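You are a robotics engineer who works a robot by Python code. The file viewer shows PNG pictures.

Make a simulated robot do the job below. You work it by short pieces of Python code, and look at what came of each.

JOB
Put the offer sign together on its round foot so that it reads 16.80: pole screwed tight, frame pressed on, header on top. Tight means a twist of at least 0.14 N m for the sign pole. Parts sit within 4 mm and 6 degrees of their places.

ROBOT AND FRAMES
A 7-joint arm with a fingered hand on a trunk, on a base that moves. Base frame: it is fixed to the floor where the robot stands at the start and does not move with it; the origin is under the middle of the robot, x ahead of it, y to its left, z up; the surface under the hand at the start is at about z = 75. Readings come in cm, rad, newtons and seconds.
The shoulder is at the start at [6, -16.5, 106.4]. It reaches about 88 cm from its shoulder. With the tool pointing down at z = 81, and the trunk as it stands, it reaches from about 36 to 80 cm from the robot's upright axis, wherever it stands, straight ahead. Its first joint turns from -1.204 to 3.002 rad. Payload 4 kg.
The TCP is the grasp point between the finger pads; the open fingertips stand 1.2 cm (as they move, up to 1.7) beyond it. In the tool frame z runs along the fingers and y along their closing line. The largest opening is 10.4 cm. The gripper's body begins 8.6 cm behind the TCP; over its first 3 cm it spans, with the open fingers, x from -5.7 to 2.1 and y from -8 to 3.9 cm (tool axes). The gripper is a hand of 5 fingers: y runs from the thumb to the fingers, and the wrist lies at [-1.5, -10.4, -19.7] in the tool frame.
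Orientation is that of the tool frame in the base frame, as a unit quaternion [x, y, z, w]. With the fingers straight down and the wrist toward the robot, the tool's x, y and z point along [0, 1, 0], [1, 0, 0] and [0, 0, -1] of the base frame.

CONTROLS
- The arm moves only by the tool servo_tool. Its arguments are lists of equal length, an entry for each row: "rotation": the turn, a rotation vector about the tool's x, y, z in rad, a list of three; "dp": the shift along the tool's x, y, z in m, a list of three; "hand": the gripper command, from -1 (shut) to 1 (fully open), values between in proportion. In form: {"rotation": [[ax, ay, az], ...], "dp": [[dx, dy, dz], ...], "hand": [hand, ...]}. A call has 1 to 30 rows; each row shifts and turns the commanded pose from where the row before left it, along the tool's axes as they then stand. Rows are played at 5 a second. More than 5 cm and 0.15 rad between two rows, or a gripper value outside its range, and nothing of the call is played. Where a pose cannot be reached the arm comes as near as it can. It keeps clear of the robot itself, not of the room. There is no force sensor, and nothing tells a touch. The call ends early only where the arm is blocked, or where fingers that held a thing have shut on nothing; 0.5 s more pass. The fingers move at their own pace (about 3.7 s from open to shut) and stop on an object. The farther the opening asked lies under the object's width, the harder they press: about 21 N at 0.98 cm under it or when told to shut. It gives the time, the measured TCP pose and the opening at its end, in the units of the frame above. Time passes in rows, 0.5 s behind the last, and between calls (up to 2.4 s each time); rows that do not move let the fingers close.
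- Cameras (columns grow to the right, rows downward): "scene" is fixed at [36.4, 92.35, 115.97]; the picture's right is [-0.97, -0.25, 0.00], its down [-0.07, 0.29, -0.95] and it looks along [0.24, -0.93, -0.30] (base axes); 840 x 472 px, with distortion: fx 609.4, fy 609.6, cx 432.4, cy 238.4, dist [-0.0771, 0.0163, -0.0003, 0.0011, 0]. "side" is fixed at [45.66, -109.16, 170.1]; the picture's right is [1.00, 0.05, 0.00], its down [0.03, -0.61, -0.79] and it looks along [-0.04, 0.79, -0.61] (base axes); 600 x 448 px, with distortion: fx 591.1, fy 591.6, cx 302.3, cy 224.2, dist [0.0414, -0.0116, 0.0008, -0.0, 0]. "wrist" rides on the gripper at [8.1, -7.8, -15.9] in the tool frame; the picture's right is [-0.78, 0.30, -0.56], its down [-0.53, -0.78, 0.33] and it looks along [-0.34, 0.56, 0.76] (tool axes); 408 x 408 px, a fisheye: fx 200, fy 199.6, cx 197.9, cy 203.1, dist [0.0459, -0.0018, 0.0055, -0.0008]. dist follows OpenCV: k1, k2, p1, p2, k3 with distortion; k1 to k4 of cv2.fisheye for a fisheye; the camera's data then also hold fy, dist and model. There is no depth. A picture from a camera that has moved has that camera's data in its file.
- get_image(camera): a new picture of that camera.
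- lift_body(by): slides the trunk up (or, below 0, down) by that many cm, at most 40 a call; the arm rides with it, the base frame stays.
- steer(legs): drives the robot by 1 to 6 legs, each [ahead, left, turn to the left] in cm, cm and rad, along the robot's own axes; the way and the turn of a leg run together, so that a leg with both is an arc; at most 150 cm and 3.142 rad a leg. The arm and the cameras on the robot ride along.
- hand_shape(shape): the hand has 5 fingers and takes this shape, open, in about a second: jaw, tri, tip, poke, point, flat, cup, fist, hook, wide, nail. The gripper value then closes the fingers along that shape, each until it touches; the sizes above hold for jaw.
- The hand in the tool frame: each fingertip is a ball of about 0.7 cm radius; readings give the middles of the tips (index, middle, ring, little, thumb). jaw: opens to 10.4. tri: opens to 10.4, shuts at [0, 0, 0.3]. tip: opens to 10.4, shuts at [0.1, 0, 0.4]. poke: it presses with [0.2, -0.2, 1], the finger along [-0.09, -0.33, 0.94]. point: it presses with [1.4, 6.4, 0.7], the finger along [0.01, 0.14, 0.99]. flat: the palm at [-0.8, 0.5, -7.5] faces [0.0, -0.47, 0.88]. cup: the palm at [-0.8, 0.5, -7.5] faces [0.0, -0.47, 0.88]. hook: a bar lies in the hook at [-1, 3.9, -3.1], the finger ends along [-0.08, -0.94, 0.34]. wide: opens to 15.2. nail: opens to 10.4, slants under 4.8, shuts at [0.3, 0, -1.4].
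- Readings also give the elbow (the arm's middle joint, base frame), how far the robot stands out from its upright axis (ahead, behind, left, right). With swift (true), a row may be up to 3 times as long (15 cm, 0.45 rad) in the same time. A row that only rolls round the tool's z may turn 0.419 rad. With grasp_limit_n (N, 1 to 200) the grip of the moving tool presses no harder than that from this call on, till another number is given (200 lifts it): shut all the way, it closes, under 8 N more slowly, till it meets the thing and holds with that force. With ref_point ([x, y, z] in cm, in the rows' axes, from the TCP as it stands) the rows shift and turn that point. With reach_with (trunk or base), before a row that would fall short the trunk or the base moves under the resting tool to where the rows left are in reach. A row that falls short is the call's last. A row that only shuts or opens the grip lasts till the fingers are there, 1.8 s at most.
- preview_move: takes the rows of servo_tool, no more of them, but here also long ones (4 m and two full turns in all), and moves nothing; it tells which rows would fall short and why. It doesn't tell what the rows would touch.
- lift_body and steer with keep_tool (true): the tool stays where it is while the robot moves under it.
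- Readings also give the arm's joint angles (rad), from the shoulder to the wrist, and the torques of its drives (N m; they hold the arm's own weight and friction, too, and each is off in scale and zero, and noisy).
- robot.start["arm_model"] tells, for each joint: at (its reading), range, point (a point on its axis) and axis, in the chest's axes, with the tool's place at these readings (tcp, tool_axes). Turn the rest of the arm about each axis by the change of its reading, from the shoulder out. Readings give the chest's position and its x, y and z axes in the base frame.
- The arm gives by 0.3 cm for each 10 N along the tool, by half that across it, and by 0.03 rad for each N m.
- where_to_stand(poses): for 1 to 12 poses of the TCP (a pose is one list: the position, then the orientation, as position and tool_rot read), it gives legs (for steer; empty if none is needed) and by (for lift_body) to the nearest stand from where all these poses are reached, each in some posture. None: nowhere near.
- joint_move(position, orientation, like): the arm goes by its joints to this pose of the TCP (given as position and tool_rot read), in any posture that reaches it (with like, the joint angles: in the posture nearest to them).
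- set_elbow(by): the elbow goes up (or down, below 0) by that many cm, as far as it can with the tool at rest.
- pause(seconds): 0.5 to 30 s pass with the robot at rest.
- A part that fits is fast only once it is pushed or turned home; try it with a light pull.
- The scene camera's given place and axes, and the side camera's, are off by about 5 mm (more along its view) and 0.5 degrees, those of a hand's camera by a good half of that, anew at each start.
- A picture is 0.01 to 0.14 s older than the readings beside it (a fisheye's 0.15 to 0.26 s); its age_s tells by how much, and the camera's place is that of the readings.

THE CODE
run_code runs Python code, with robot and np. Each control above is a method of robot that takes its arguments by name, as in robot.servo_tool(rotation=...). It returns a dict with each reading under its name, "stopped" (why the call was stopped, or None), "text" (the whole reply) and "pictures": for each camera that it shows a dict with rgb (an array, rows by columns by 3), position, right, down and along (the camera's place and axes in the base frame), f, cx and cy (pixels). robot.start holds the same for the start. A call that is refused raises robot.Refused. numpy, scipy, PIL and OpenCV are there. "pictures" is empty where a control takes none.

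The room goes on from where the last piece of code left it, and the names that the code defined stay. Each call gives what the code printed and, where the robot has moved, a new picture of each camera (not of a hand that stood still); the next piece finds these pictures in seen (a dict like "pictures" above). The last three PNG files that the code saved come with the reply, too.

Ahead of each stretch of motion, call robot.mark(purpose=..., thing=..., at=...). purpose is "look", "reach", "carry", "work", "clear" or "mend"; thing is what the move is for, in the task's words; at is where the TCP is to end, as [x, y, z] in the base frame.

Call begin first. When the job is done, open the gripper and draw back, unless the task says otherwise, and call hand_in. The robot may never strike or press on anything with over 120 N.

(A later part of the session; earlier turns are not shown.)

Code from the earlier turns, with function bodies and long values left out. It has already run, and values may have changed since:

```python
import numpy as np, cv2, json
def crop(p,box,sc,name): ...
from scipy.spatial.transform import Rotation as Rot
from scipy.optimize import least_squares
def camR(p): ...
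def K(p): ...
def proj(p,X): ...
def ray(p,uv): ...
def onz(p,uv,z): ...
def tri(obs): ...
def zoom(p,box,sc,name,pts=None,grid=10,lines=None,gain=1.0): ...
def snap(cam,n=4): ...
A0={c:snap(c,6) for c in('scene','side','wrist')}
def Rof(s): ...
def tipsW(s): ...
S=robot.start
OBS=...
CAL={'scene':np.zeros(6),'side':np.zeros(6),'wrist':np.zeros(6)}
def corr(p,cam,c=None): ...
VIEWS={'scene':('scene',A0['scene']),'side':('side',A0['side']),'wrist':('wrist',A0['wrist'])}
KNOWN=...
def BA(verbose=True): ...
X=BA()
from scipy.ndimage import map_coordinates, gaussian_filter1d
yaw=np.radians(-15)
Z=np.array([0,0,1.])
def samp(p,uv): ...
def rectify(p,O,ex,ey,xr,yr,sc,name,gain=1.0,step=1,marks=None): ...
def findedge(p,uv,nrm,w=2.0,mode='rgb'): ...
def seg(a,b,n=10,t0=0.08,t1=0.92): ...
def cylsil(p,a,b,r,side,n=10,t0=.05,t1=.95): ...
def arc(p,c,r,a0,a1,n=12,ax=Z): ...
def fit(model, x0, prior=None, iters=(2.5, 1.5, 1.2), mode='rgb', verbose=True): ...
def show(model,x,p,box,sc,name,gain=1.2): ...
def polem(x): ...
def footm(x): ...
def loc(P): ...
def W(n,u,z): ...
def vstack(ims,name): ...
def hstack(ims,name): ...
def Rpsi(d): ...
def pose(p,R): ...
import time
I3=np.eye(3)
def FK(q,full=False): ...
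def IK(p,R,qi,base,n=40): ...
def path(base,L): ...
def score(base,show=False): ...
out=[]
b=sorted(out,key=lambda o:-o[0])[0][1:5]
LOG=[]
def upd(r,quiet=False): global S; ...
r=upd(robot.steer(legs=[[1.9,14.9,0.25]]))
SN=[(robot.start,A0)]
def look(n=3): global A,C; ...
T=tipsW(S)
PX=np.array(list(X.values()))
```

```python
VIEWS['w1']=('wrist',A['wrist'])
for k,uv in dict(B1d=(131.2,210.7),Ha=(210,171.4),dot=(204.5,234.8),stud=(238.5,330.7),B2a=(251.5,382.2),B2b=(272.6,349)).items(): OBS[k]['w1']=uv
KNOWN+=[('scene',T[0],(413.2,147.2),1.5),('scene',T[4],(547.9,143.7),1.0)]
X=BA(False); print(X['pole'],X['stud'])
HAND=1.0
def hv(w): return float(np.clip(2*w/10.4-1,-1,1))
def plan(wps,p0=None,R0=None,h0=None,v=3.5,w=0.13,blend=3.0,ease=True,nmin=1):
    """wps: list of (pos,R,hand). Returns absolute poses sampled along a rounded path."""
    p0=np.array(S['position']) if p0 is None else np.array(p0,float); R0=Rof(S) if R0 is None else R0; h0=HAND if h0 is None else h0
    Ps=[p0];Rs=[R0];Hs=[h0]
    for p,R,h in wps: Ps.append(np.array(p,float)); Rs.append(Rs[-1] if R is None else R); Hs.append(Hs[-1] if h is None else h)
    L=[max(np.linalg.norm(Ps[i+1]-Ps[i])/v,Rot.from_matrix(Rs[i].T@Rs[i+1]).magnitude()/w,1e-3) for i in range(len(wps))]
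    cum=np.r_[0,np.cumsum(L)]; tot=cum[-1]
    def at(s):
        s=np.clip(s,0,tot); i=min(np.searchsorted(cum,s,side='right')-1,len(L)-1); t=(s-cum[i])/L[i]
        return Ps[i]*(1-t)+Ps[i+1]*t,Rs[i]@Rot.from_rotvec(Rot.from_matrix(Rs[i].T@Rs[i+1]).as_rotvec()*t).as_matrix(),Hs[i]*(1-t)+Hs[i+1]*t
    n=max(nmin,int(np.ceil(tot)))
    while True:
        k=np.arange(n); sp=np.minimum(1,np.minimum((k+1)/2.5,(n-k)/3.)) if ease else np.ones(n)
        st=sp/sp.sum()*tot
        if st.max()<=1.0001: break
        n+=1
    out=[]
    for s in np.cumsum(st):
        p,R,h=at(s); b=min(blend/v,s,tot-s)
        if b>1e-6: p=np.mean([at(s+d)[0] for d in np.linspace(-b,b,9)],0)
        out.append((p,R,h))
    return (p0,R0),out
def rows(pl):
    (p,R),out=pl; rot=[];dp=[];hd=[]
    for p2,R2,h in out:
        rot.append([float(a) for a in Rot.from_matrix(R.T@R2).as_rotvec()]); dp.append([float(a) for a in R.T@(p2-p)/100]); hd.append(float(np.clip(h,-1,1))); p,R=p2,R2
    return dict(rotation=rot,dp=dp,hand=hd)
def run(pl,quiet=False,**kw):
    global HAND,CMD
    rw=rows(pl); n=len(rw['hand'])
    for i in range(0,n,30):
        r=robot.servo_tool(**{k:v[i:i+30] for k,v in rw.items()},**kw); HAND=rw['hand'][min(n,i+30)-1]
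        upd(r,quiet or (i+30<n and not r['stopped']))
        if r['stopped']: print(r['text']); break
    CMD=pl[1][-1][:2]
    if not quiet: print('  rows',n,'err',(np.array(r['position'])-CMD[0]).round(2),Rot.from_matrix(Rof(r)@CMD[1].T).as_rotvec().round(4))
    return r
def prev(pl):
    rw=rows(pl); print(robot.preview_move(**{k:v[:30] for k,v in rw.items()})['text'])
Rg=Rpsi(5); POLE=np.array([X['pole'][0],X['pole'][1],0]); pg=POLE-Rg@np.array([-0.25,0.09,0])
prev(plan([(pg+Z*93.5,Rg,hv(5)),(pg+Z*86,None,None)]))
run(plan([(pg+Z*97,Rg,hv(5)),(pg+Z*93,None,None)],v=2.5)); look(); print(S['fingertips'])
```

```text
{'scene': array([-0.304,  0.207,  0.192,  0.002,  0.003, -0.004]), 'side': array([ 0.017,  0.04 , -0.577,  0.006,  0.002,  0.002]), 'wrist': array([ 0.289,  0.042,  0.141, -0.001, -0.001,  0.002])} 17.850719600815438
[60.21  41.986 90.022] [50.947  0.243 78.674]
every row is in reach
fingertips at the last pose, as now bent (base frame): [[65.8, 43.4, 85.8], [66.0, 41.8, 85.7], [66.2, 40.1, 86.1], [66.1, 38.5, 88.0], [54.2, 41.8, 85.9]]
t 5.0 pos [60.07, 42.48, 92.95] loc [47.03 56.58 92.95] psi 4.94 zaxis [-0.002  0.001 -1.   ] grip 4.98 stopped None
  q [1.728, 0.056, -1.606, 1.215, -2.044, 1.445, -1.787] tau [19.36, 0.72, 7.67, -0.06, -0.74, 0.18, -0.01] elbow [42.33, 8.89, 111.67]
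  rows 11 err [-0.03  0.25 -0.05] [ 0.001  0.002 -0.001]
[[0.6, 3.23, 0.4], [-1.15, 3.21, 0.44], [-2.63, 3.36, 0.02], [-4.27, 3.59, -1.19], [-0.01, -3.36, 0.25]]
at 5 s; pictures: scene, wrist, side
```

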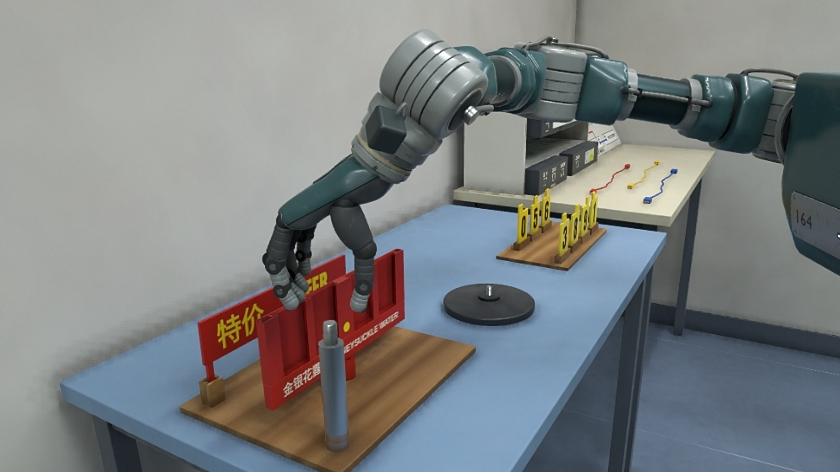

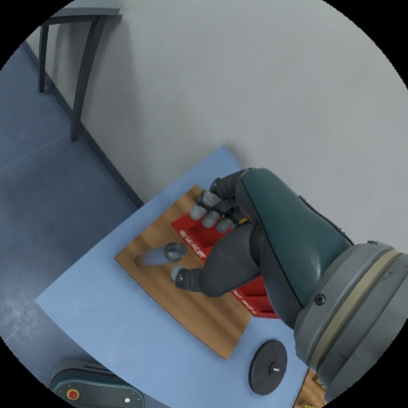

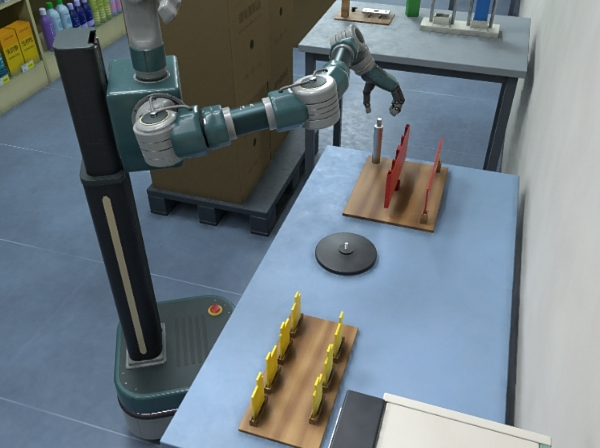

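```python
T=tipsW(S); PX=np.array(list(X.values()))
zoom(C['wrist'],(105,175,235,300),9,'a.png',pts=proj(C['wrist'],np.r_[PX,T]),gain=1.2)
zoom(C['wrist'],(205,295,325,408),9,'b.png',pts=proj(C['wrist'],PX),gain=1.2)
zoom(C['scene'],(255,240,395,345),8,'c.png',pts=proj(C['scene'],T),gain=1.3)
print(proj(C['scene'],T)); print({k:proj(C['wrist'],X[k])[0].round(1) for k in X})
for s_,a_ in SN: print(Rof(s_).T@(a_['wrist']['position']-np.array(s_['position'])), Rot.from_matrix(camR(a_['wrist'])@Rof(s_)).as_rotvec())
print(S['text'])
```

```text
[[292.982 301.301]
 [299.827 294.813]
 [303.463 285.328]
 [306.25  268.469]
 [360.527 301.665]]
{'B1a': array([225.2, 358.7]), 'B1b': array([268.4, 274.7]), 'B1c': array([194.8, 182.5]), 'B1d': array([113.1, 255.8]), 'Ha': array([225.5, 174.7]), 'Hb': array([298.7, 275.5]), 'Fa': array([201.8, 201.5]), 'Fb': array([295.5, 317.5]), 'Fc': array([252.5, 315.2]), 'pole': array([179.7, 246.9]), 'stud': array([277.9, 368.3]), 'B2a': array([291.6, 407.8]), 'B2b': array([308.7, 365.9]), 'B2c': array([319.3, 421.5]), 'dot': array([230.4, 274.3])}
[  8.245  -7.865 -15.975] [ 0.678 -0.673 -2.505]
[  8.178  -7.783 -16.043] [ 0.673 -0.673 -2.505]
[  7.985  -7.584 -15.998] [ 0.674 -0.668 -2.508]
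t: 5.0
position: [60.07, 42.48, 92.95]
tool_rot: [0.676, 0.737, 0.0, -0.001]
grip_width: 4.98
shape: jaw
fingertips: [[0.6, 3.23, 0.4], [-1.15, 3.21, 0.44], [-2.63, 3.36, 0.02], [-4.27, 3.59, -1.19], [-0.01, -3.36, 0.25]]
joint angles: [1.728, 0.056, -1.606, 1.215, -2.044, 1.445, -1.787]
joint torques: [19.36, 0.72, 7.67, -0.06, -0.74, 0.18, -0.01]
elbow: [42.33, 8.89, 111.67]
joints allow a turn about the tool's z of: [0.873, -0.873]
trunk travel left (down, up): [-55.9, 35.1]
robot x, y, heading: [-0.13, 14.64, 0.249]
stands out: [71.7, 24.0, 24.0, 24.0]
chest position: [0.35, 14.74, 106.35]
chest axes: [[0.9687, 0.2482, -0.0033], [-0.2482, 0.9687, 0.0007], [0.0034, 0.0001, 1.0]]
at 5 s; pictures: a.png, b.png, c.png
```

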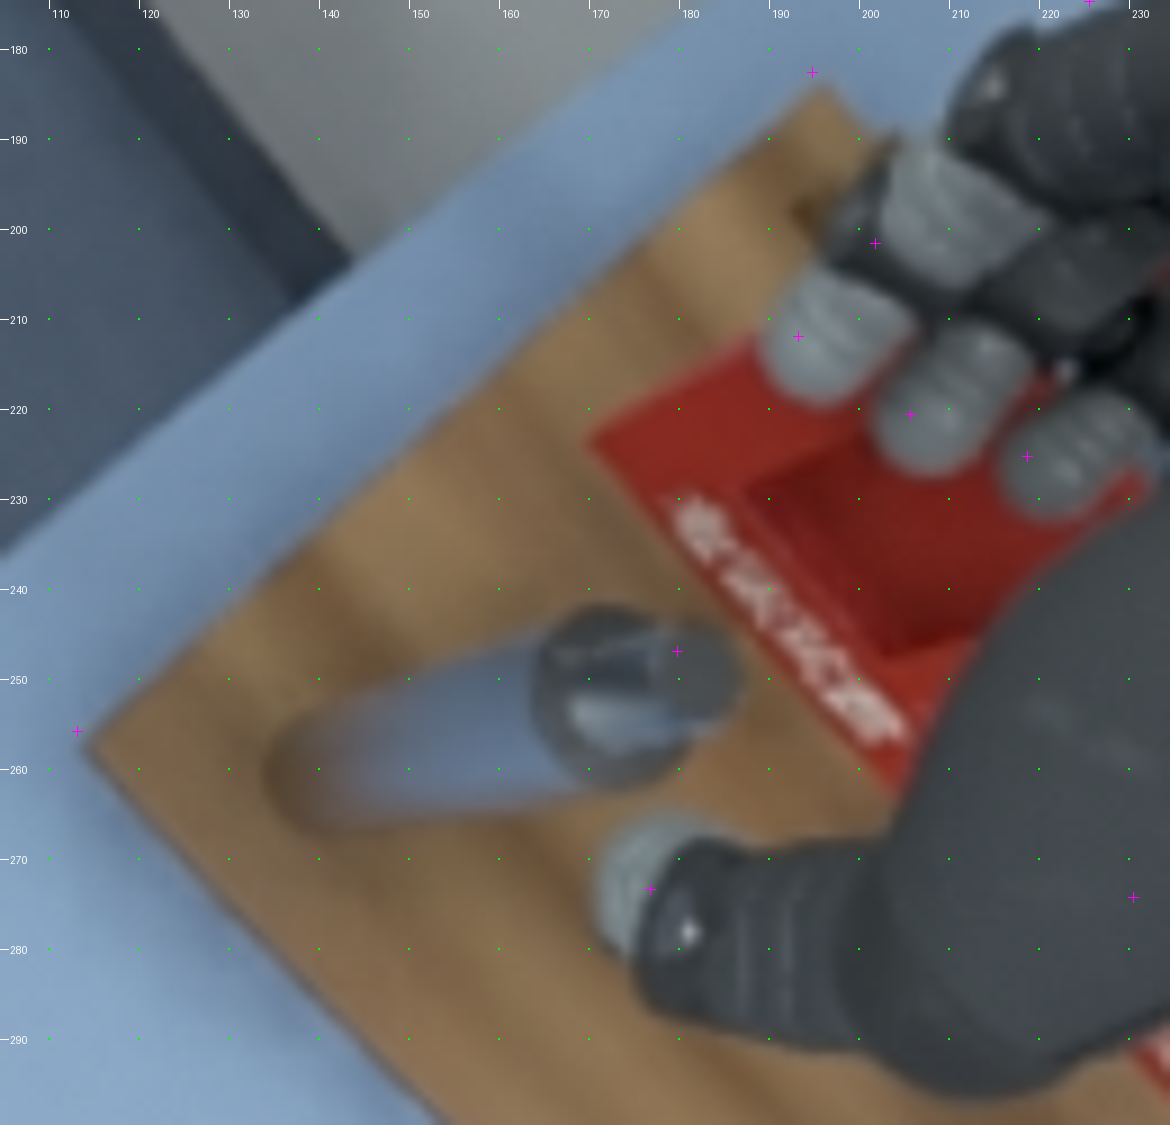

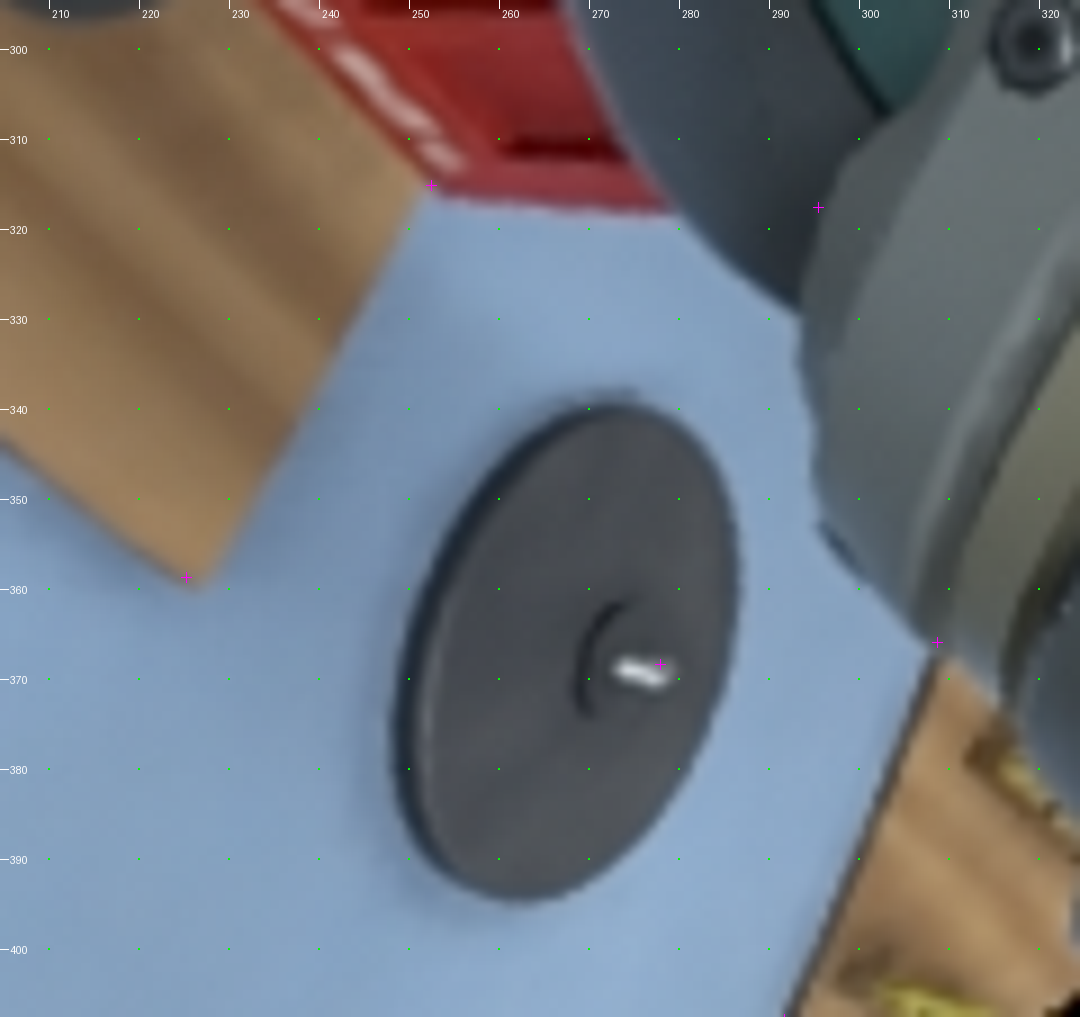

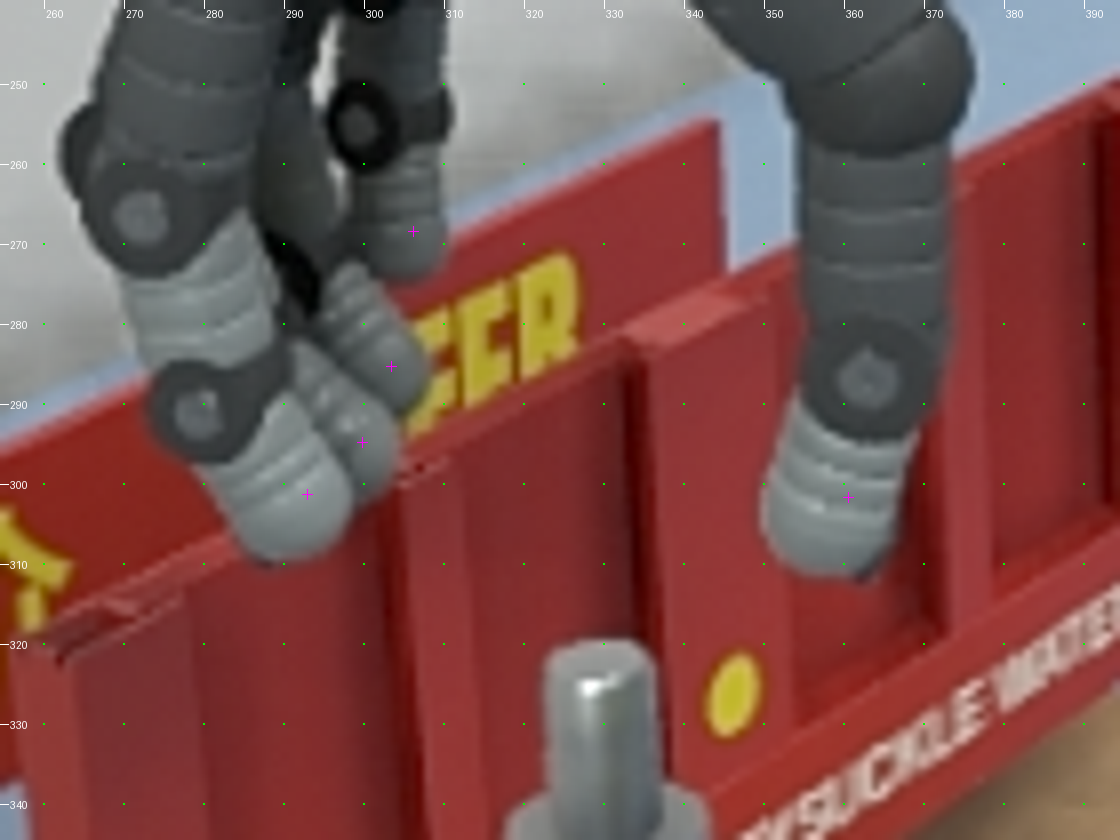

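```python
def cls(c):
    r,g,b=c[...,0],c[...,1],c[...,2]; mx=c.max(-1)
    return dict(blue=(b>r+30)&(b>125)&(g>r+8),wood=(r>b+12)&(g>.56*r)&(g<.9*r)&(b>.3*r),red=(r>1.45*g)&(r>1.3*b)&(r>55)&(g<b*1.45+8),yellow=(g>.74*r)&(b<.62*r)&(r>105),dark=(mx<105)&(mx-c.min(-1)<32),any=mx>-1)
BE=[(ax,s1,s2) for ax in range(3) for s1 in(-1,1) for s2 in(-1,1)]
def boxsamples(p,c,R,h,step=3.0,skip=(),margin=1.5):
    """silhouette samples of a box, as unit coords + tangent axis"""
    o=R.T@(p['position']-c); out=[]
    for ax,s1,s2 in BE:
        a1,a2=(ax+1)%3,(ax+2)%3
        if (s1*o[a1]>h[a1])==(s2*o[a2]>h[a2]) or (a1,s1) in skip or (a2,s2) in skip: continue
        e=np.zeros((2,3)); e[:,a1]=s1; e[:,a2]=s2; e[:,ax]=[-1,1]
        uv=proj(p,c+(e*h)@R.T); L=np.linalg.norm(uv[1]-uv[0])
        if L<2*margin+.5: continue
        n=int(np.clip((L-2*margin)/step+1,1,40)); t=np.linspace(-1+2*margin/L,1-2*margin/L,n) if n>1 else np.zeros(1)
        q=np.tile(e[0],(n,1)); q[:,ax]=t; qi=np.zeros((n,3)); qi[:,ax]=t; tg=np.zeros((n,3)); tg[:,ax]=1
        out.append(np.c_[q,tg,qi])
    return np.concatenate(out) if out else np.zeros((0,9))
def measure(p,P,Tg,Pin,inside,outside=None,w=2.0,din=2.0,dout=2.5):
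    uv=proj(p,P); t=proj(p,P+Tg*0.05)-uv; t/=np.linalg.norm(t,axis=1)[:,None]; nr=np.c_[-t[:,1],t[:,0]]
    d=Pin-P; d=d/np.linalg.norm(d,axis=1)[:,None]*0.05
    nr*=-np.sign(((proj(p,P+d)-uv)*nr).sum(1))[:,None]
    H,W_=p['rgb'].shape[:2]; ok=(uv[:,0]>4)&(uv[:,0]<W_-5)&(uv[:,1]>4)&(uv[:,1]<H-5)&((P-p['position'])@p['along']>0)
    if p['model']=='fisheye': ok&=np.hypot(uv[:,0]-p['cx'],uv[:,1]-p['cy'])<228
    ci=samp(p,uv-nr*(din+w*.3)); co=samp(p,uv+nr*(dout+w*.3)); dc=co-ci; dc/=np.linalg.norm(dc,axis=1)[:,None]+1e-9
    tt=np.arange(-w-1.2,w+1.21,0.1); a=(samp(p,uv[:,None]+tt[None,:,None]*nr[:,None])*dc[:,None]).sum(2)
    g=gaussian_filter1d(a,5,axis=1,order=1,mode='nearest')*10; m=np.abs(tt)<=w+1e-6; g=g[:,m]; tt=tt[m]; i=g.argmax(1); ok&=(i>0)&(i<len(tt)-1)
    i=np.clip(i,1,len(tt)-2); k=np.arange(len(i)); a_,b_,c_=g[k,i-1],g[k,i],g[k,i+1]; off=tt[i]+0.1*np.clip(0.5*(a_-c_)/(a_-2*b_+c_-1e-9),-1,1)
    e=uv+off[:,None]*nr; ci=cls(samp(p,e-nr*din)); co=cls(samp(p,e+nr*dout)); ok&=b_>9
    ok&=np.any([ci[k] for k in inside],0)
    ok&=np.any([co[k] for k in outside],0) if outside else ~co[inside[0]]
    return e,nr,ok
def Rz(a): c,s=np.cos(a),np.sin(a); return np.array([[c,-s,0],[s,c,0],[0,0,1.]])
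def fproj(p,pos,R,X):
    Xc=(X-pos)@R.T; k=p['dist']
    if p['model']=='fisheye':
        r=np.hypot(Xc[:,0],Xc[:,1])+1e-12; th=np.arctan2(r,Xc[:,2]); t2=th*th; s=th*(1+t2*(k[0]+t2*(k[1]+t2*(k[2]+t2*k[3]))))/r; x=s*Xc[:,0]; y=s*Xc[:,1]
    else:
        a=Xc[:,0]/Xc[:,2]; b=Xc[:,1]/Xc[:,2]; r2=a*a+b*b; s=1+r2*(k[0]+r2*(k[1]+r2*k[4])); x=a*s+2*k[2]*a*b+k[3]*(r2+2*a*a); y=b*s+k[2]*(r2+2*b*b)+2*k[3]*a*b
    return np.c_[p['f']*x+p['cx'],p['fy']*y+p['cy']]
def proj(p,X): return fproj(p,np.asarray(p['position']),camR(p),np.atleast_2d(np.asarray(X,float)))
HM=np.zeros((408,408),np.uint8); cv2.fillPoly(HM,[np.array([(236,166),(262,162),(305,192),(356,240),(380,235),(408,245),(408,408),(322,408),(316,380),(292,354),(289,332),(268,310),(257,277),(215,300),(198,290),(200,255),(232,225)])],1)
# an object: function(par)-> (kind,c,R,h); with colour classes
def objmeas(p,ob,par,w):
    kind,c,R,h=ob['f'](par); h=np.array(h,float)
    if kind=='box': Q=boxsamples(p,c,R,h,ob.get('step',3.0),ob.get('skip',()))
    else:
        o=R.T@(p['position']-c); a0=np.arctan2(o[1],o[0]); d=np.hypot(o[0],o[1]); ha=np.arccos(min(.99,h[0]/d)); Q=[]; pxr=h[0]/np.linalg.norm(o)*p['f']
        sk=ob.get('skip',()); n=int(np.clip(pxr*2.5/ob.get('step',3.0),3,24))
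        for zs,aa in((-1,a0+np.linspace(-ha,ha,n)*.85),(1,a0+np.pi+np.linspace(-1,1,n)*(np.pi-ha)*.85)):
            if (2,zs) in sk: continue
            Q+=[[np.cos(a),np.sin(a),zs,-np.sin(a),np.cos(a),0,.9*np.cos(a),.9*np.sin(a),zs*(1-.1*h[0]/h[2])] for a in aa]
        n=int(h[2]*2*d/np.linalg.norm(o)**2*p['f']/ob.get('step',3.0))
        if n>=2:
            for a in(a0-ha,a0+ha): Q+=[[np.cos(a),np.sin(a),z,0,0,1,0,0,z] for z in np.linspace(-.9,ob.get('ztop',.9),min(n,25))]
        Q=np.array(Q).reshape(-1,9)
    if len(Q)==0: return np.zeros((0,3)),np.zeros((0,2)),np.zeros((0,2))
    P=c+(Q[:,:3]*h)@R.T
    e,nr,ok=measure(p,P,Q[:,3:6]@R.T,c+(Q[:,6:]*h)@R.T,ob['in'],ob.get('out'),w,ob.get('din',2.0))
    if p['model']=='fisheye':
        ii=np.clip(e.round().astype(int),0,407); ok&=HM[ii[:,1],ii[:,0]]==0
    if 'filt' in ob: ok&=ob['filt'](p,Q[:,:3],e)
    if 'mask' in p:
        ii=np.clip(e.round().astype(int),0,[p['mask'].shape[1]-1,p['mask'].shape[0]-1]); ok&=p['mask'][ii[:,1],ii[:,0]]==0
    return Q[ok,:3],e[ok],nr[ok]
def solve(par,free,views,extra=None,ws=(3,2,1.2),verbose=True):
    """views: list of dict(p=picture, cam=function(par)->(pos,R), obs=[objects]); free: name->prior sd (or None)"""
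    par={k:np.array(v,float) for k,v in par.items()}; keys=list(free); sz=np.cumsum([0]+[par[k].size for k in keys]); x0=np.concatenate([par[k].ravel() for k in keys])
    sd=np.concatenate([np.broadcast_to(np.array(100. if free[k] is None else free[k],float),par[k].shape).ravel() for k in keys]); act=sd>0
    def un(y):
        x=x0.copy(); x[act]+=y; q=dict(par)
        for i,k in enumerate(keys): q[k]=x[sz[i]:sz[i+1]].reshape(par[k].shape)
        return q
    y=np.zeros(act.sum())
    for w in ws:
        q=un(y)
        for v in views:
            pos,R=v['cam'](q); samp(v['p'],np.zeros((1,2))); pp=dict(v['p']); pp['position']=pos; pp['right'],pp['down'],pp['along']=R; v['pp']=pp
            v['M']=[objmeas(pp,ob,q,w) for ob in v['obs']]
        def rs(q):
            out=[]; cache={}
            for v in views:
                pos,R=v['cam'](q); Ps=[]
                for ob,(Q,e,nr) in zip(v['obs'],v['M']):
                    if id(ob) not in cache: cache[id(ob)]=ob['f'](q)
                    k_,c,Ro,h=cache[id(ob)]; Ps.append(c+(Q*h)@Ro.T)
                e=np.concatenate([m[1] for m in v['M']]); nr=np.concatenate([m[2] for m in v['M']])
                out.append(((fproj(v['p'],pos,R,np.concatenate(Ps))-e)*nr).sum(1))
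            return out
        def res(y):
            q=un(y); r=np.concatenate(rs(q))/0.35; r=np.sign(r)*np.sqrt(np.log1p(r*r))*0.6
            return np.r_[r,y/sd[act],extra(q) if extra else []]
        def jac(y):
            r0=res(y); J=np.empty((len(r0),len(y)))
            for i in range(len(y)): d=y.copy(); d[i]+=1e-6; J[:,i]=(res(d)-r0)/1e-6
            return J
        o=least_squares(res,y,jac=jac,x_scale='jac',max_nfev=15,method='lm' if len(y)<200 else 'trf'); y=o.x
    q=un(y); s_=np.zeros(len(x0)); s_[act]=np.sqrt(np.diag(np.linalg.pinv(o.jac.T@o.jac))); q['_sd']=s_
    for v,r in zip(views,rs(q)):
        pos,R=v['cam'](q); v['pp']['position']=pos; v['pp']['right'],v['pp']['down'],v['pp']['along']=R; v['r']=r
        if verbose:
            i=np.cumsum([0]+[len(m[0]) for m in v['M']]); print(v.get('name',''),' '.join('%s:%d %.2f/%.2f'%(ob['name'],b-a,r[a:b].mean(),r[a:b].std()) for ob,a,b in zip(v['obs'],i[:-1],i[1:]) if b>a))
    if verbose:
        for i,k in enumerate(keys): print(k,q[k].round(4).tolist(),'sd',s_[sz[i]:sz[i+1]].round(3).tolist())
    return q
def dcam(pos,R,c): return pos+R.T@c[:3],cv2.Rodrigues(np.array(c[3:],float))[0]@R
MAP=dict(zt=[75.05],zb=[75.75],yaw=[yaw],b1=[*W(56.35,44,0)[:2],12,15.4],b2=[*W(50.3,-24.1,0)[:2],7.5,15],tb=[*W(59,9,0)[:2],28.8,53.4],foot=[50.97,.2,7.47,1.1],pole=[60.2,41.95,1.2,12.2])
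OB=dict(b1=dict(name='b1',f=lambda q:('box',np.r_[q['b1'][:2],(q['zt'][0]+q['zb'][0])/2],Rz(q['yaw'][0]),np.r_[q['b1'][2:],(q['zb'][0]-q['zt'][0])/2]),out=['blue'],step=4),
b2=dict(name='b2',f=lambda q:('box',np.r_[q['b2'][:2],(q['zt'][0]+q['zb'][0])/2],Rz(q['yaw'][0]),np.r_[q['b2'][2:],(q['zb'][0]-q['zt'][0])/2]),out=['blue'],step=4),
foot=dict(name='foot',f=lambda q:('cyl',np.r_[q['foot'][:2],q['zt'][0]+q['foot'][3]/2],I3,np.array([q['foot'][2],q['foot'][2],q['foot'][3]/2])),out=['blue']),
pole=dict(name='pole',f=lambda q:('cyl',np.r_[q['pole'][:2],q['zb'][0]+q['pole'][3]/2],I3,np.array([q['pole'][2],q['pole'][2],q['pole'][3]/2])),out=['any'],skip=[(2,1)]))
OB['b1']['in']=OB['b2']['in']=['wood','dark']; OB['foot']['in']=['dark']; OB['pole']['in']=['any']
MP=np.array([8.1,-7.8,-15.95]); MR=Rot.from_matrix([camR(a_['wrist'])@Rof(s_) for s_,a_ in SN]).mean().as_matrix()
TIPW=[(0,0,(202.5,193.5)),(0,1,(213.8,201.5)),(0,2,(226.7,207.3)),(2,0,(195.3,213.5)),(2,1,(207.8,221.3)),(2,2,(221.3,226.6)),(2,4,(179,273.3))]
TIPF=[(0,'scene',4,(526.3,113.6)),(0,'scene',0,(437.3,112.7)),(0,'side',4,(323.8,109.6)),(1,'scene',0,(413.2,147.2)),(1,'scene',4,(547.9,143.7)),(2,'scene',0,(290.8,302.2)),(2,'scene',4,(358,303.8))]
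def toolfromcam(pos,R,cw):
    Rn=cv2.Rodrigues(np.array(cw[3:]))[0].T@R; pn=pos-Rn.T@cw[:3]; Rt=Rn.T@MR; return pn-Rt@MP,Rt
def globalBA(idx,obsof,free_extra={},ws=(3,1.5)):
    global MAP
    par=dict(MAP); free=dict(zt=None,zb=None,yaw=None,b1=None,b2=None,foot=None,pole=[9,9,9,0]); free.update(free_extra)
    for c in CAL: par['c'+c]=CAL[c]; free['c'+c]=None
    views=[dict(name=c,p=A0[c],cam=(lambda q,c=c,R=camR(A0[c]):dcam(A0[c]['position'],R,q['c'+c])),obs=obsof(0)) for c in('scene','side')]
    cams={}
    for i in idx:
        par.setdefault('v%d'%i,np.zeros(6)); free['v%d'%i]=None; p=SN[i][1]['wrist']
        cams[i]=(lambda q,i=i,p=p,R=camR(p):dcam(p['position'],R,q['cwrist']+q['v%d'%i]))
        views.append(dict(name='w%d'%i,p=p,cam=cams[i],obs=obsof(i)))
    RS={i:Rof(SN[i][0]) for i in idx}
    def extra(q):
        r=[q['c'+c]/((0.6 if c=='wrist' else 1)*np.array([.35,.35,.7,.006,.006,.006])) for c in CAL]; TP={}
        for i in idx:
            r.append(q['v%d'%i]/np.array([.1,.1,.1,.002,.002,.002])); TP[i]=toolfromcam(*cams[i](q),q['cwrist'])
            r.append((TP[i][0]-SN[i][0]['position'])/.12); r.append(cv2.Rodrigues(TP[i][1]@RS[i].T)[0][:,0]/.0025)
        for i,k,uv in TIPW:
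            P=TP[i][0]+TP[i][1]@SN[i][0]['fingertips'][k]; r.append((fproj(A0['wrist'],*cams[i](q),P[None])[0]-uv)/1.0)
        for i,c,k,uv in TIPF:
            P=TP[i][0]+TP[i][1]@SN[i][0]['fingertips'][k]; r.append((fproj(A0[c],*views[0 if c=='scene' else 1]['cam'](q),P[None])[0]-uv)/1.2)
        return np.concatenate(r)
    q=solve(par,free,views,extra,ws)
    for c in CAL: CAL[c]=q['c'+c]
    MAP=q
    for i in idx:
        p_,R_=toolfromcam(*cams[i](q),q['cwrist']); print('tool',i,p_,p_-SN[i][0]['position'],Rot.from_matrix(R_@RS[i].T).as_rotvec())
    return views
def showv(v,box,sc,name,gain=1.2):
    e=np.concatenate([m[1] for m in v['M']]); nr=np.concatenate([m[2] for m in v['M']]); t=np.c_[-nr[:,1],nr[:,0]]; m=e+nr*v['r'][:,None]
    zoom(v['p'],box,sc,name,lines=[[a-b*.8,a+b*.8] for a,b in zip(m,t)]+[[a,b] for a,b in zip(m,e)],gain=gain)
t=time.time(); V=globalBA([0,1,2],lambda i:[OB[k] for k in('b1','b2','foot','pole')]); print(time.time()-t)
showv(V[4],(100,170,330,408),5,'a.png'); showv(V[1],(230,110,460,448),4,'b.png'); showv(V[0],(170,200,620,472),3,'c.png')
```

```text
scene b1:87 -0.02/0.18 b2:42 0.02/0.28 foot:43 -0.03/0.17 pole:55 0.02/0.46
side b1:52 0.04/0.17 b2:50 0.08/0.37 foot:20 0.10/0.12 pole:25 0.23/0.38
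w0 b1:49 0.03/0.16 b2:38 -0.04/0.11 foot:36 -0.13/0.11 pole:16 -0.01/0.23
w1 b1:35 -0.01/0.24 b2:21 0.12/0.32 foot:36 0.02/0.10 pole:16 0.23/0.61
w2 b1:78 0.02/0.09 b2:9 -0.08/0.09 foot:40 0.09/0.12 pole:25 0.31/0.54
zt [75.2697] sd [0.119]
zb [76.0524] sd [0.115]
yaw [-0.2617] sd [0.002]
b1 [65.5883, 28.124, 11.9817, 15.5033] sd [0.1, 0.091, 0.045, 0.045]
b2 [42.2152, -35.9495, 7.4474, 14.8421] sd [0.141, 0.21, 0.032, 0.057]
foot [50.8386, 0.4151, 7.3853, 1.1583] sd [0.097, 0.123, 0.032, 0.045]
pole [60.045, 42.0275, 1.2178, 12.2] sd [0.083, 0.087, 0.012, 0.0]
cscene [-0.3132, 0.2099, 0.556, 0.0001, 0.0014, -0.0047] sd [0.133, 0.1, 0.184, 0.001, 0.002, 0.001]
cside [-0.0635, 0.0876, 0.5435, 0.0025, 0.0013, 0.0011] sd [0.272, 0.259, 0.483, 0.002, 0.002, 0.003]
cwrist [0.229, -0.0658, 0.119, -0.0024, 0.0001, 0.0021] sd [0.058, 0.056, 0.107, 0.002, 0.002, 0.002]
v0 [0.0524, 0.0329, -0.0366, 0.0001, 0.0012, 0.0006] sd [0.069, 0.065, 0.061, 0.001, 0.001, 0.001]
v1 [0.055, 0.1003, 0.0813, 0.0016, -0.0013, -0.0004] sd [0.065, 0.062, 0.06, 0.001, 0.001, 0.001]
v2 [-0.1234, -0.0138, -0.0449, -0.0017, 0.0003, 0.0001] sd [0.065, 0.061, 0.061, 0.001, 0.001, 0.001]
tool 0 [ 50.576  12.46  107.937] [-0.074  0.09   0.087] [-0.001 -0.001  0.001]
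tool 1 [ 45.949  39.254 107.833] [ 0.019 -0.046  0.033] [-0. -0. -0.]
tool 2 [60.204 42.51  92.946] [ 0.134  0.03  -0.004] [ 0.001  0.002 -0.   ]
2.221776247024536
at 5 s; pictures: a.png, b.png, c.png
```

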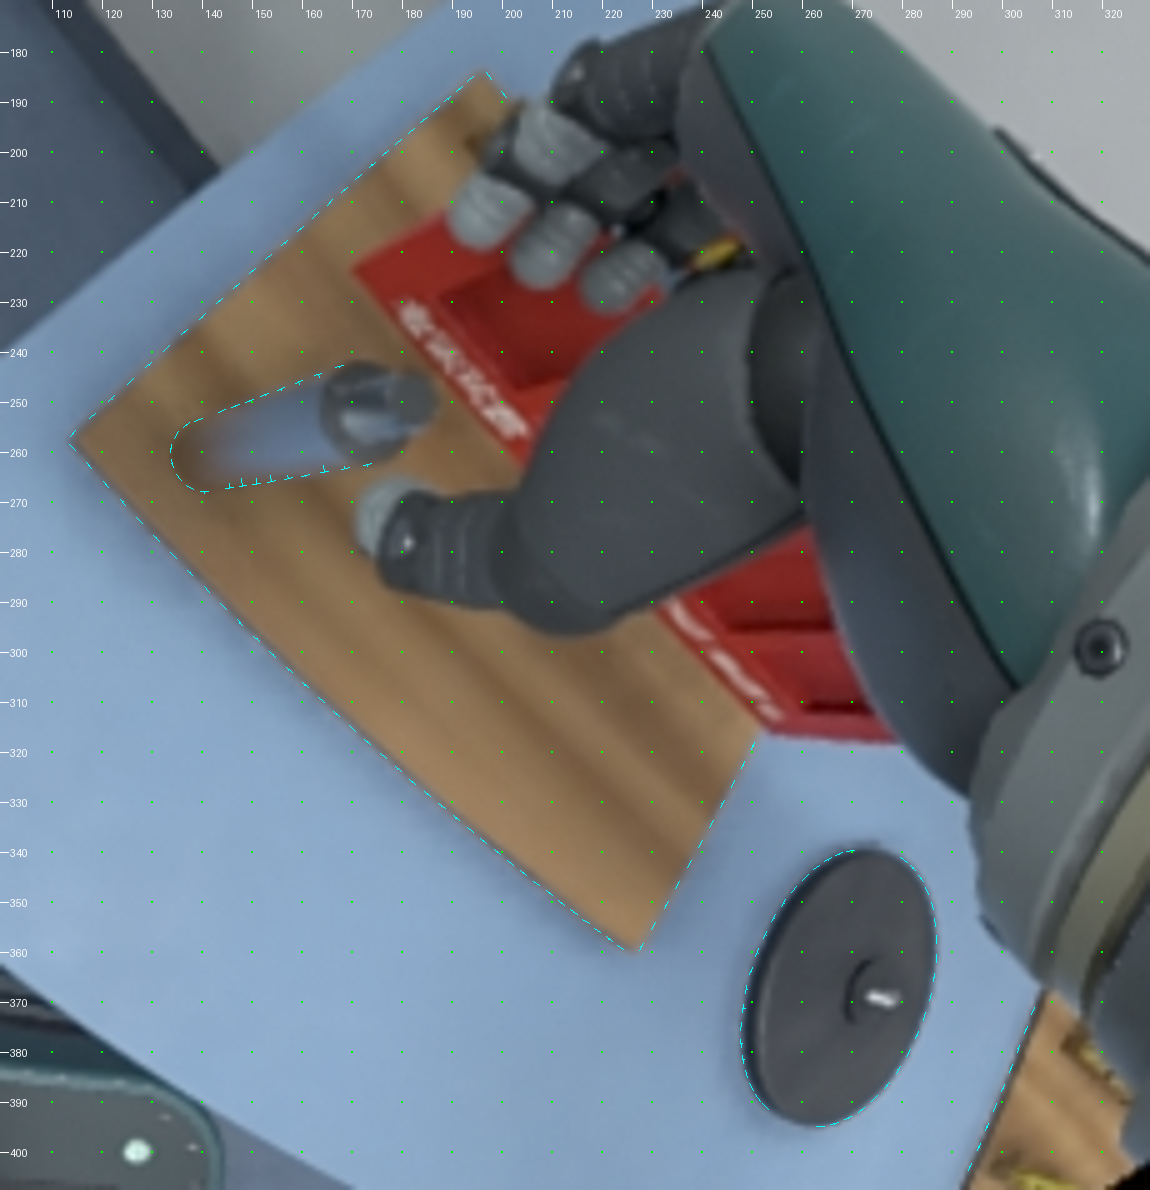

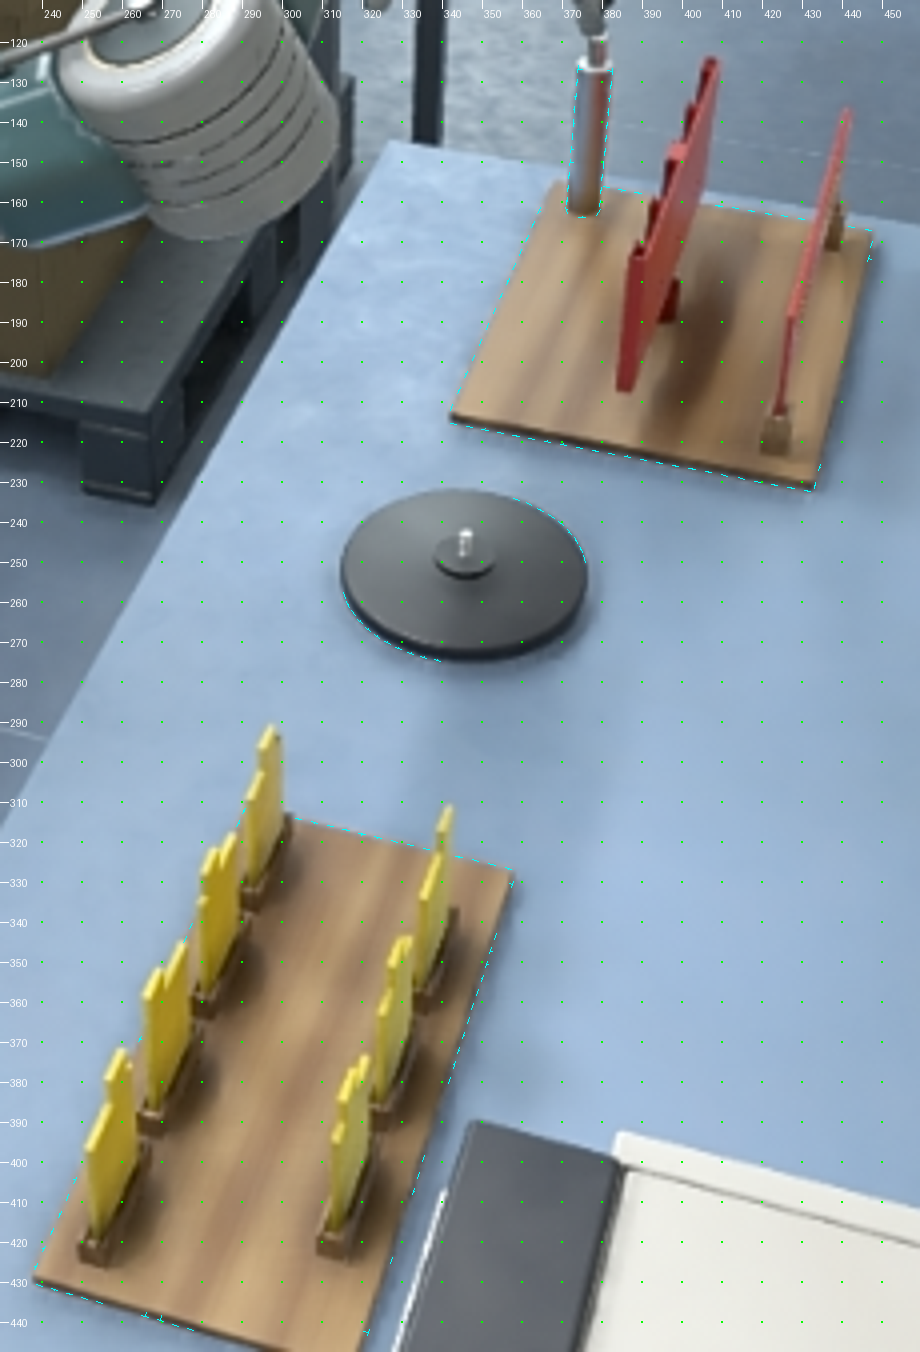

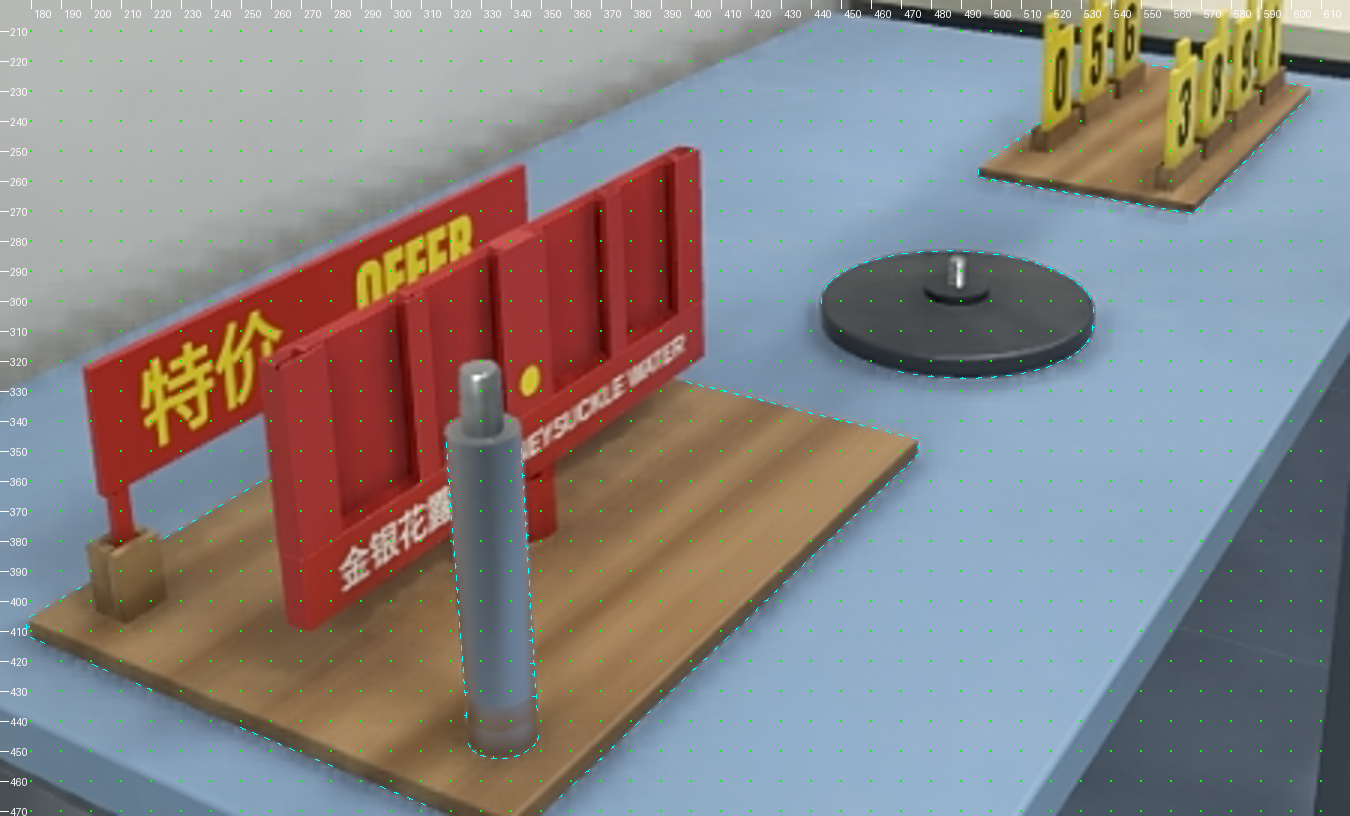

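```python
def cls(c):
    r,g,b=c[...,0],c[...,1],c[...,2]; mx=c.max(-1)
    return dict(blue=(b>r+24)&(b>105)&(g>r+6),wood=(r>b+12)&(g>.56*r)&(g<.9*r)&(b>.3*r),red=(r>1.45*g)&(r>1.3*b)&(r>55)&(g<b*1.45+8),yellow=(g>.74*r)&(b<.62*r)&(r>105),dark=(mx<125)&(mx-c.min(-1)<32),any=mx>-1)
def Rv(v): return cv2.Rodrigues(np.array(v,float))[0]
RT=Rz(yaw)
def Ro(x): return RT@Rv(x[3:6])   # object's axes: n (back), u (left), z
def part(key,cen,half,name,cl,**kw):
    def f(q):
        R=Ro(q[key]); return 'box',q[key][:3]+R@np.array(cen(q) if callable(cen) else cen),R,np.array(half(q) if callable(half) else half)
    d=dict(name=name,f=f,**kw); d['in']=[cl]; return d
MAP.update(fr=[*W(55.35,43.95,89.15),0,0,0],frd=[.6,13.6,10.5],hd=[*W(65.1,44.05,86.8),0,0,0],hdd=[.2,13.5,5.4])
OB['fr']=part('fr',lambda q:[0,0,-q['frd'][2]/2],lambda q:q['frd']*[1,1,.5],'fr','red')
OB['hd']=part('hd',lambda q:[0,0,-q['hdd'][2]/2],lambda q:q['hdd']*[1,1,.5],'hd','red',din=1.5)
OB['tb']=dict(name='tb',f=lambda q:('box',np.r_[q['tb'][:2],q['zt'][0]],Rz(q['yaw'][0]),np.r_[q['tb'][2:],0.001]),out=['any'],step=8,filt=lambda p,Q,e:Q[:,0]<.999); OB['tb']['in']=['blue']
import inspect
_solve=solve
def solve2(par,free,views,extra=None,ws=(3,2,1.2),verbose=True):
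    def ex(q): return np.r_[extra(q),(q['zt'][0]-75)/.15,(q['b1'][2:]-[12,15.5])/.05,(q['b2'][2:]-[7.5,15])/.05]
    return _solve(par,free,views,ex,ws,verbose)
def GBA(idx,obsof,fe,ws=(3,1.5)):
    global solve
    solve=solve2
    try: return globalBA(idx,obsof,fe,ws)
    finally: solve=_solve
V=GBA([0,1,2],lambda i:[OB[k] for k in('b1','b2','tb','foot','pole','fr','hd')],dict(tb=None,fr=[9,9,9,.01,.01,.03],frd=None,hd=[9,9,9,.01,.03,.03],hdd=[.1,9,9]),ws=(3,2,1.5))
showv(V[2],(0,80,330,408),4,'a.png'); showv(V[1],(150,110,530,448),3.5,'b.png'); showv(V[0],(50,190,680,472),2.3,'c.png')
print(loc(MAP['fr'][:3]),loc(MAP['hd'][:3]),loc(np.r_[MAP['b1'][:2],0]),loc(np.r_[MAP['b2'][:2],0]),loc(np.r_[MAP['pole'][:2],0]),loc(np.r_[MAP['foot'][:2],0]))
```

```text
scene b1:103 0.06/0.20 b2:42 0.13/0.29 tb:46 -0.14/0.22 foot:52 0.04/0.18 pole:55 0.01/0.47 fr:107 -0.05/0.24 hd:70 -0.01/0.15
side b1:56 -0.06/0.23 b2:66 0.14/0.47 tb:56 0.16/0.18 foot:33 -0.00/0.17 pole:25 0.20/0.38 fr:54 0.19/0.43 hd:40 0.06/0.57
w0 b1:63 -0.02/0.15 b2:39 -0.05/0.27 tb:44 0.12/0.19 foot:36 -0.17/0.12 pole:16 -0.01/0.21 fr:73 0.17/0.47 hd:53 0.04/0.35
w1 b1:35 -0.01/0.24 b2:21 0.15/0.31 tb:42 -0.10/0.24 foot:36 0.04/0.11 pole:16 0.22/0.57 fr:25 -0.15/0.43 hd:14 0.29/0.30
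w2 b1:78 -0.02/0.10 b2:9 -0.08/0.10 tb:37 0.02/0.35 foot:40 0.11/0.15 pole:24 0.31/0.46 fr:23 0.32/0.45
zt [75.1733] sd [0.081]
zb [75.9752] sd [0.076]
yaw [-0.2623] sd [0.002]
b1 [65.5327, 28.1362, 11.9843, 15.525] sd [0.078, 0.078, 0.026, 0.027]
b2 [42.0577, -36.1827, 7.4773, 14.9523] sd [0.132, 0.147, 0.023, 0.033]
foot [50.7499, 0.3624, 7.3946, 1.1819] sd [0.089, 0.097, 0.024, 0.038]
pole [60.0104, 42.0635, 1.2168, 12.2] sd [0.072, 0.08, 0.011, 0.0]
tb [52.4805, -4.7462, 21.9381, 54.1155] sd [43.716, 11.739, 45.267, 0.102]
fr [64.6545, 28.3319, 89.1221, -0.0007, 0.0039, -0.0009] sd [0.071, 0.08, 0.07, 0.002, 0.003, 0.002]
frd [0.5424, 13.5189, 10.4512] sd [0.02, 0.035, 0.049]
hd [74.0923, 25.8212, 86.6448, 0.0019, -0.0145, -0.0002] sd [0.082, 0.09, 0.077, 0.002, 0.01, 0.003]
hdd [0.2106, 13.4624, 5.3903] sd [0.032, 0.045, 0.07]
cscene [-0.3647, 0.2772, 0.4912, 0.0001, 0.0005, -0.0036] sd [0.127, 0.085, 0.138, 0.001, 0.002, 0.001]
cside [0.0878, 0.1524, -0.3573, 0.0021, 0.0035, -0.0016] sd [0.252, 0.208, 0.288, 0.001, 0.002, 0.002]
cwrist [0.2633, -0.1085, 0.0659, -0.0006, 0.0016, 0.0019] sd [0.054, 0.052, 0.085, 0.002, 0.002, 0.002]
v0 [0.0769, 0.0404, -0.0681, 0.0005, 0.001, 0.0005] sd [0.064, 0.061, 0.056, 0.001, 0.001, 0.001]
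v1 [0.033, 0.1002, 0.115, 0.0016, -0.0011, -0.0004] sd [0.062, 0.06, 0.056, 0.001, 0.001, 0.001]
v2 [-0.1543, -0.0073, -0.0158, -0.0016, 0.0008, 0.0001] sd [0.062, 0.058, 0.056, 0.001, 0.001, 0.001]
tool 0 [ 50.555  12.441 107.973] [-0.095  0.071  0.123] [-0.001 -0.001  0.   ]
tool 1 [ 45.958  39.265 107.794] [ 0.028 -0.035 -0.006] [-0. -0.  0.]
tool 2 [60.2   42.527 92.899] [ 0.13   0.047 -0.051] [ 0.001  0.002 -0.   ]
[55.119 44.1   89.122] [64.885 44.118 86.645] [56.018 44.139  0.   ] [ 49.989 -24.064   0.   ] [47.079 56.162  0.   ] [48.927 13.485  0.   ]
at 5 s; pictures: a.png, b.png, c.png
```

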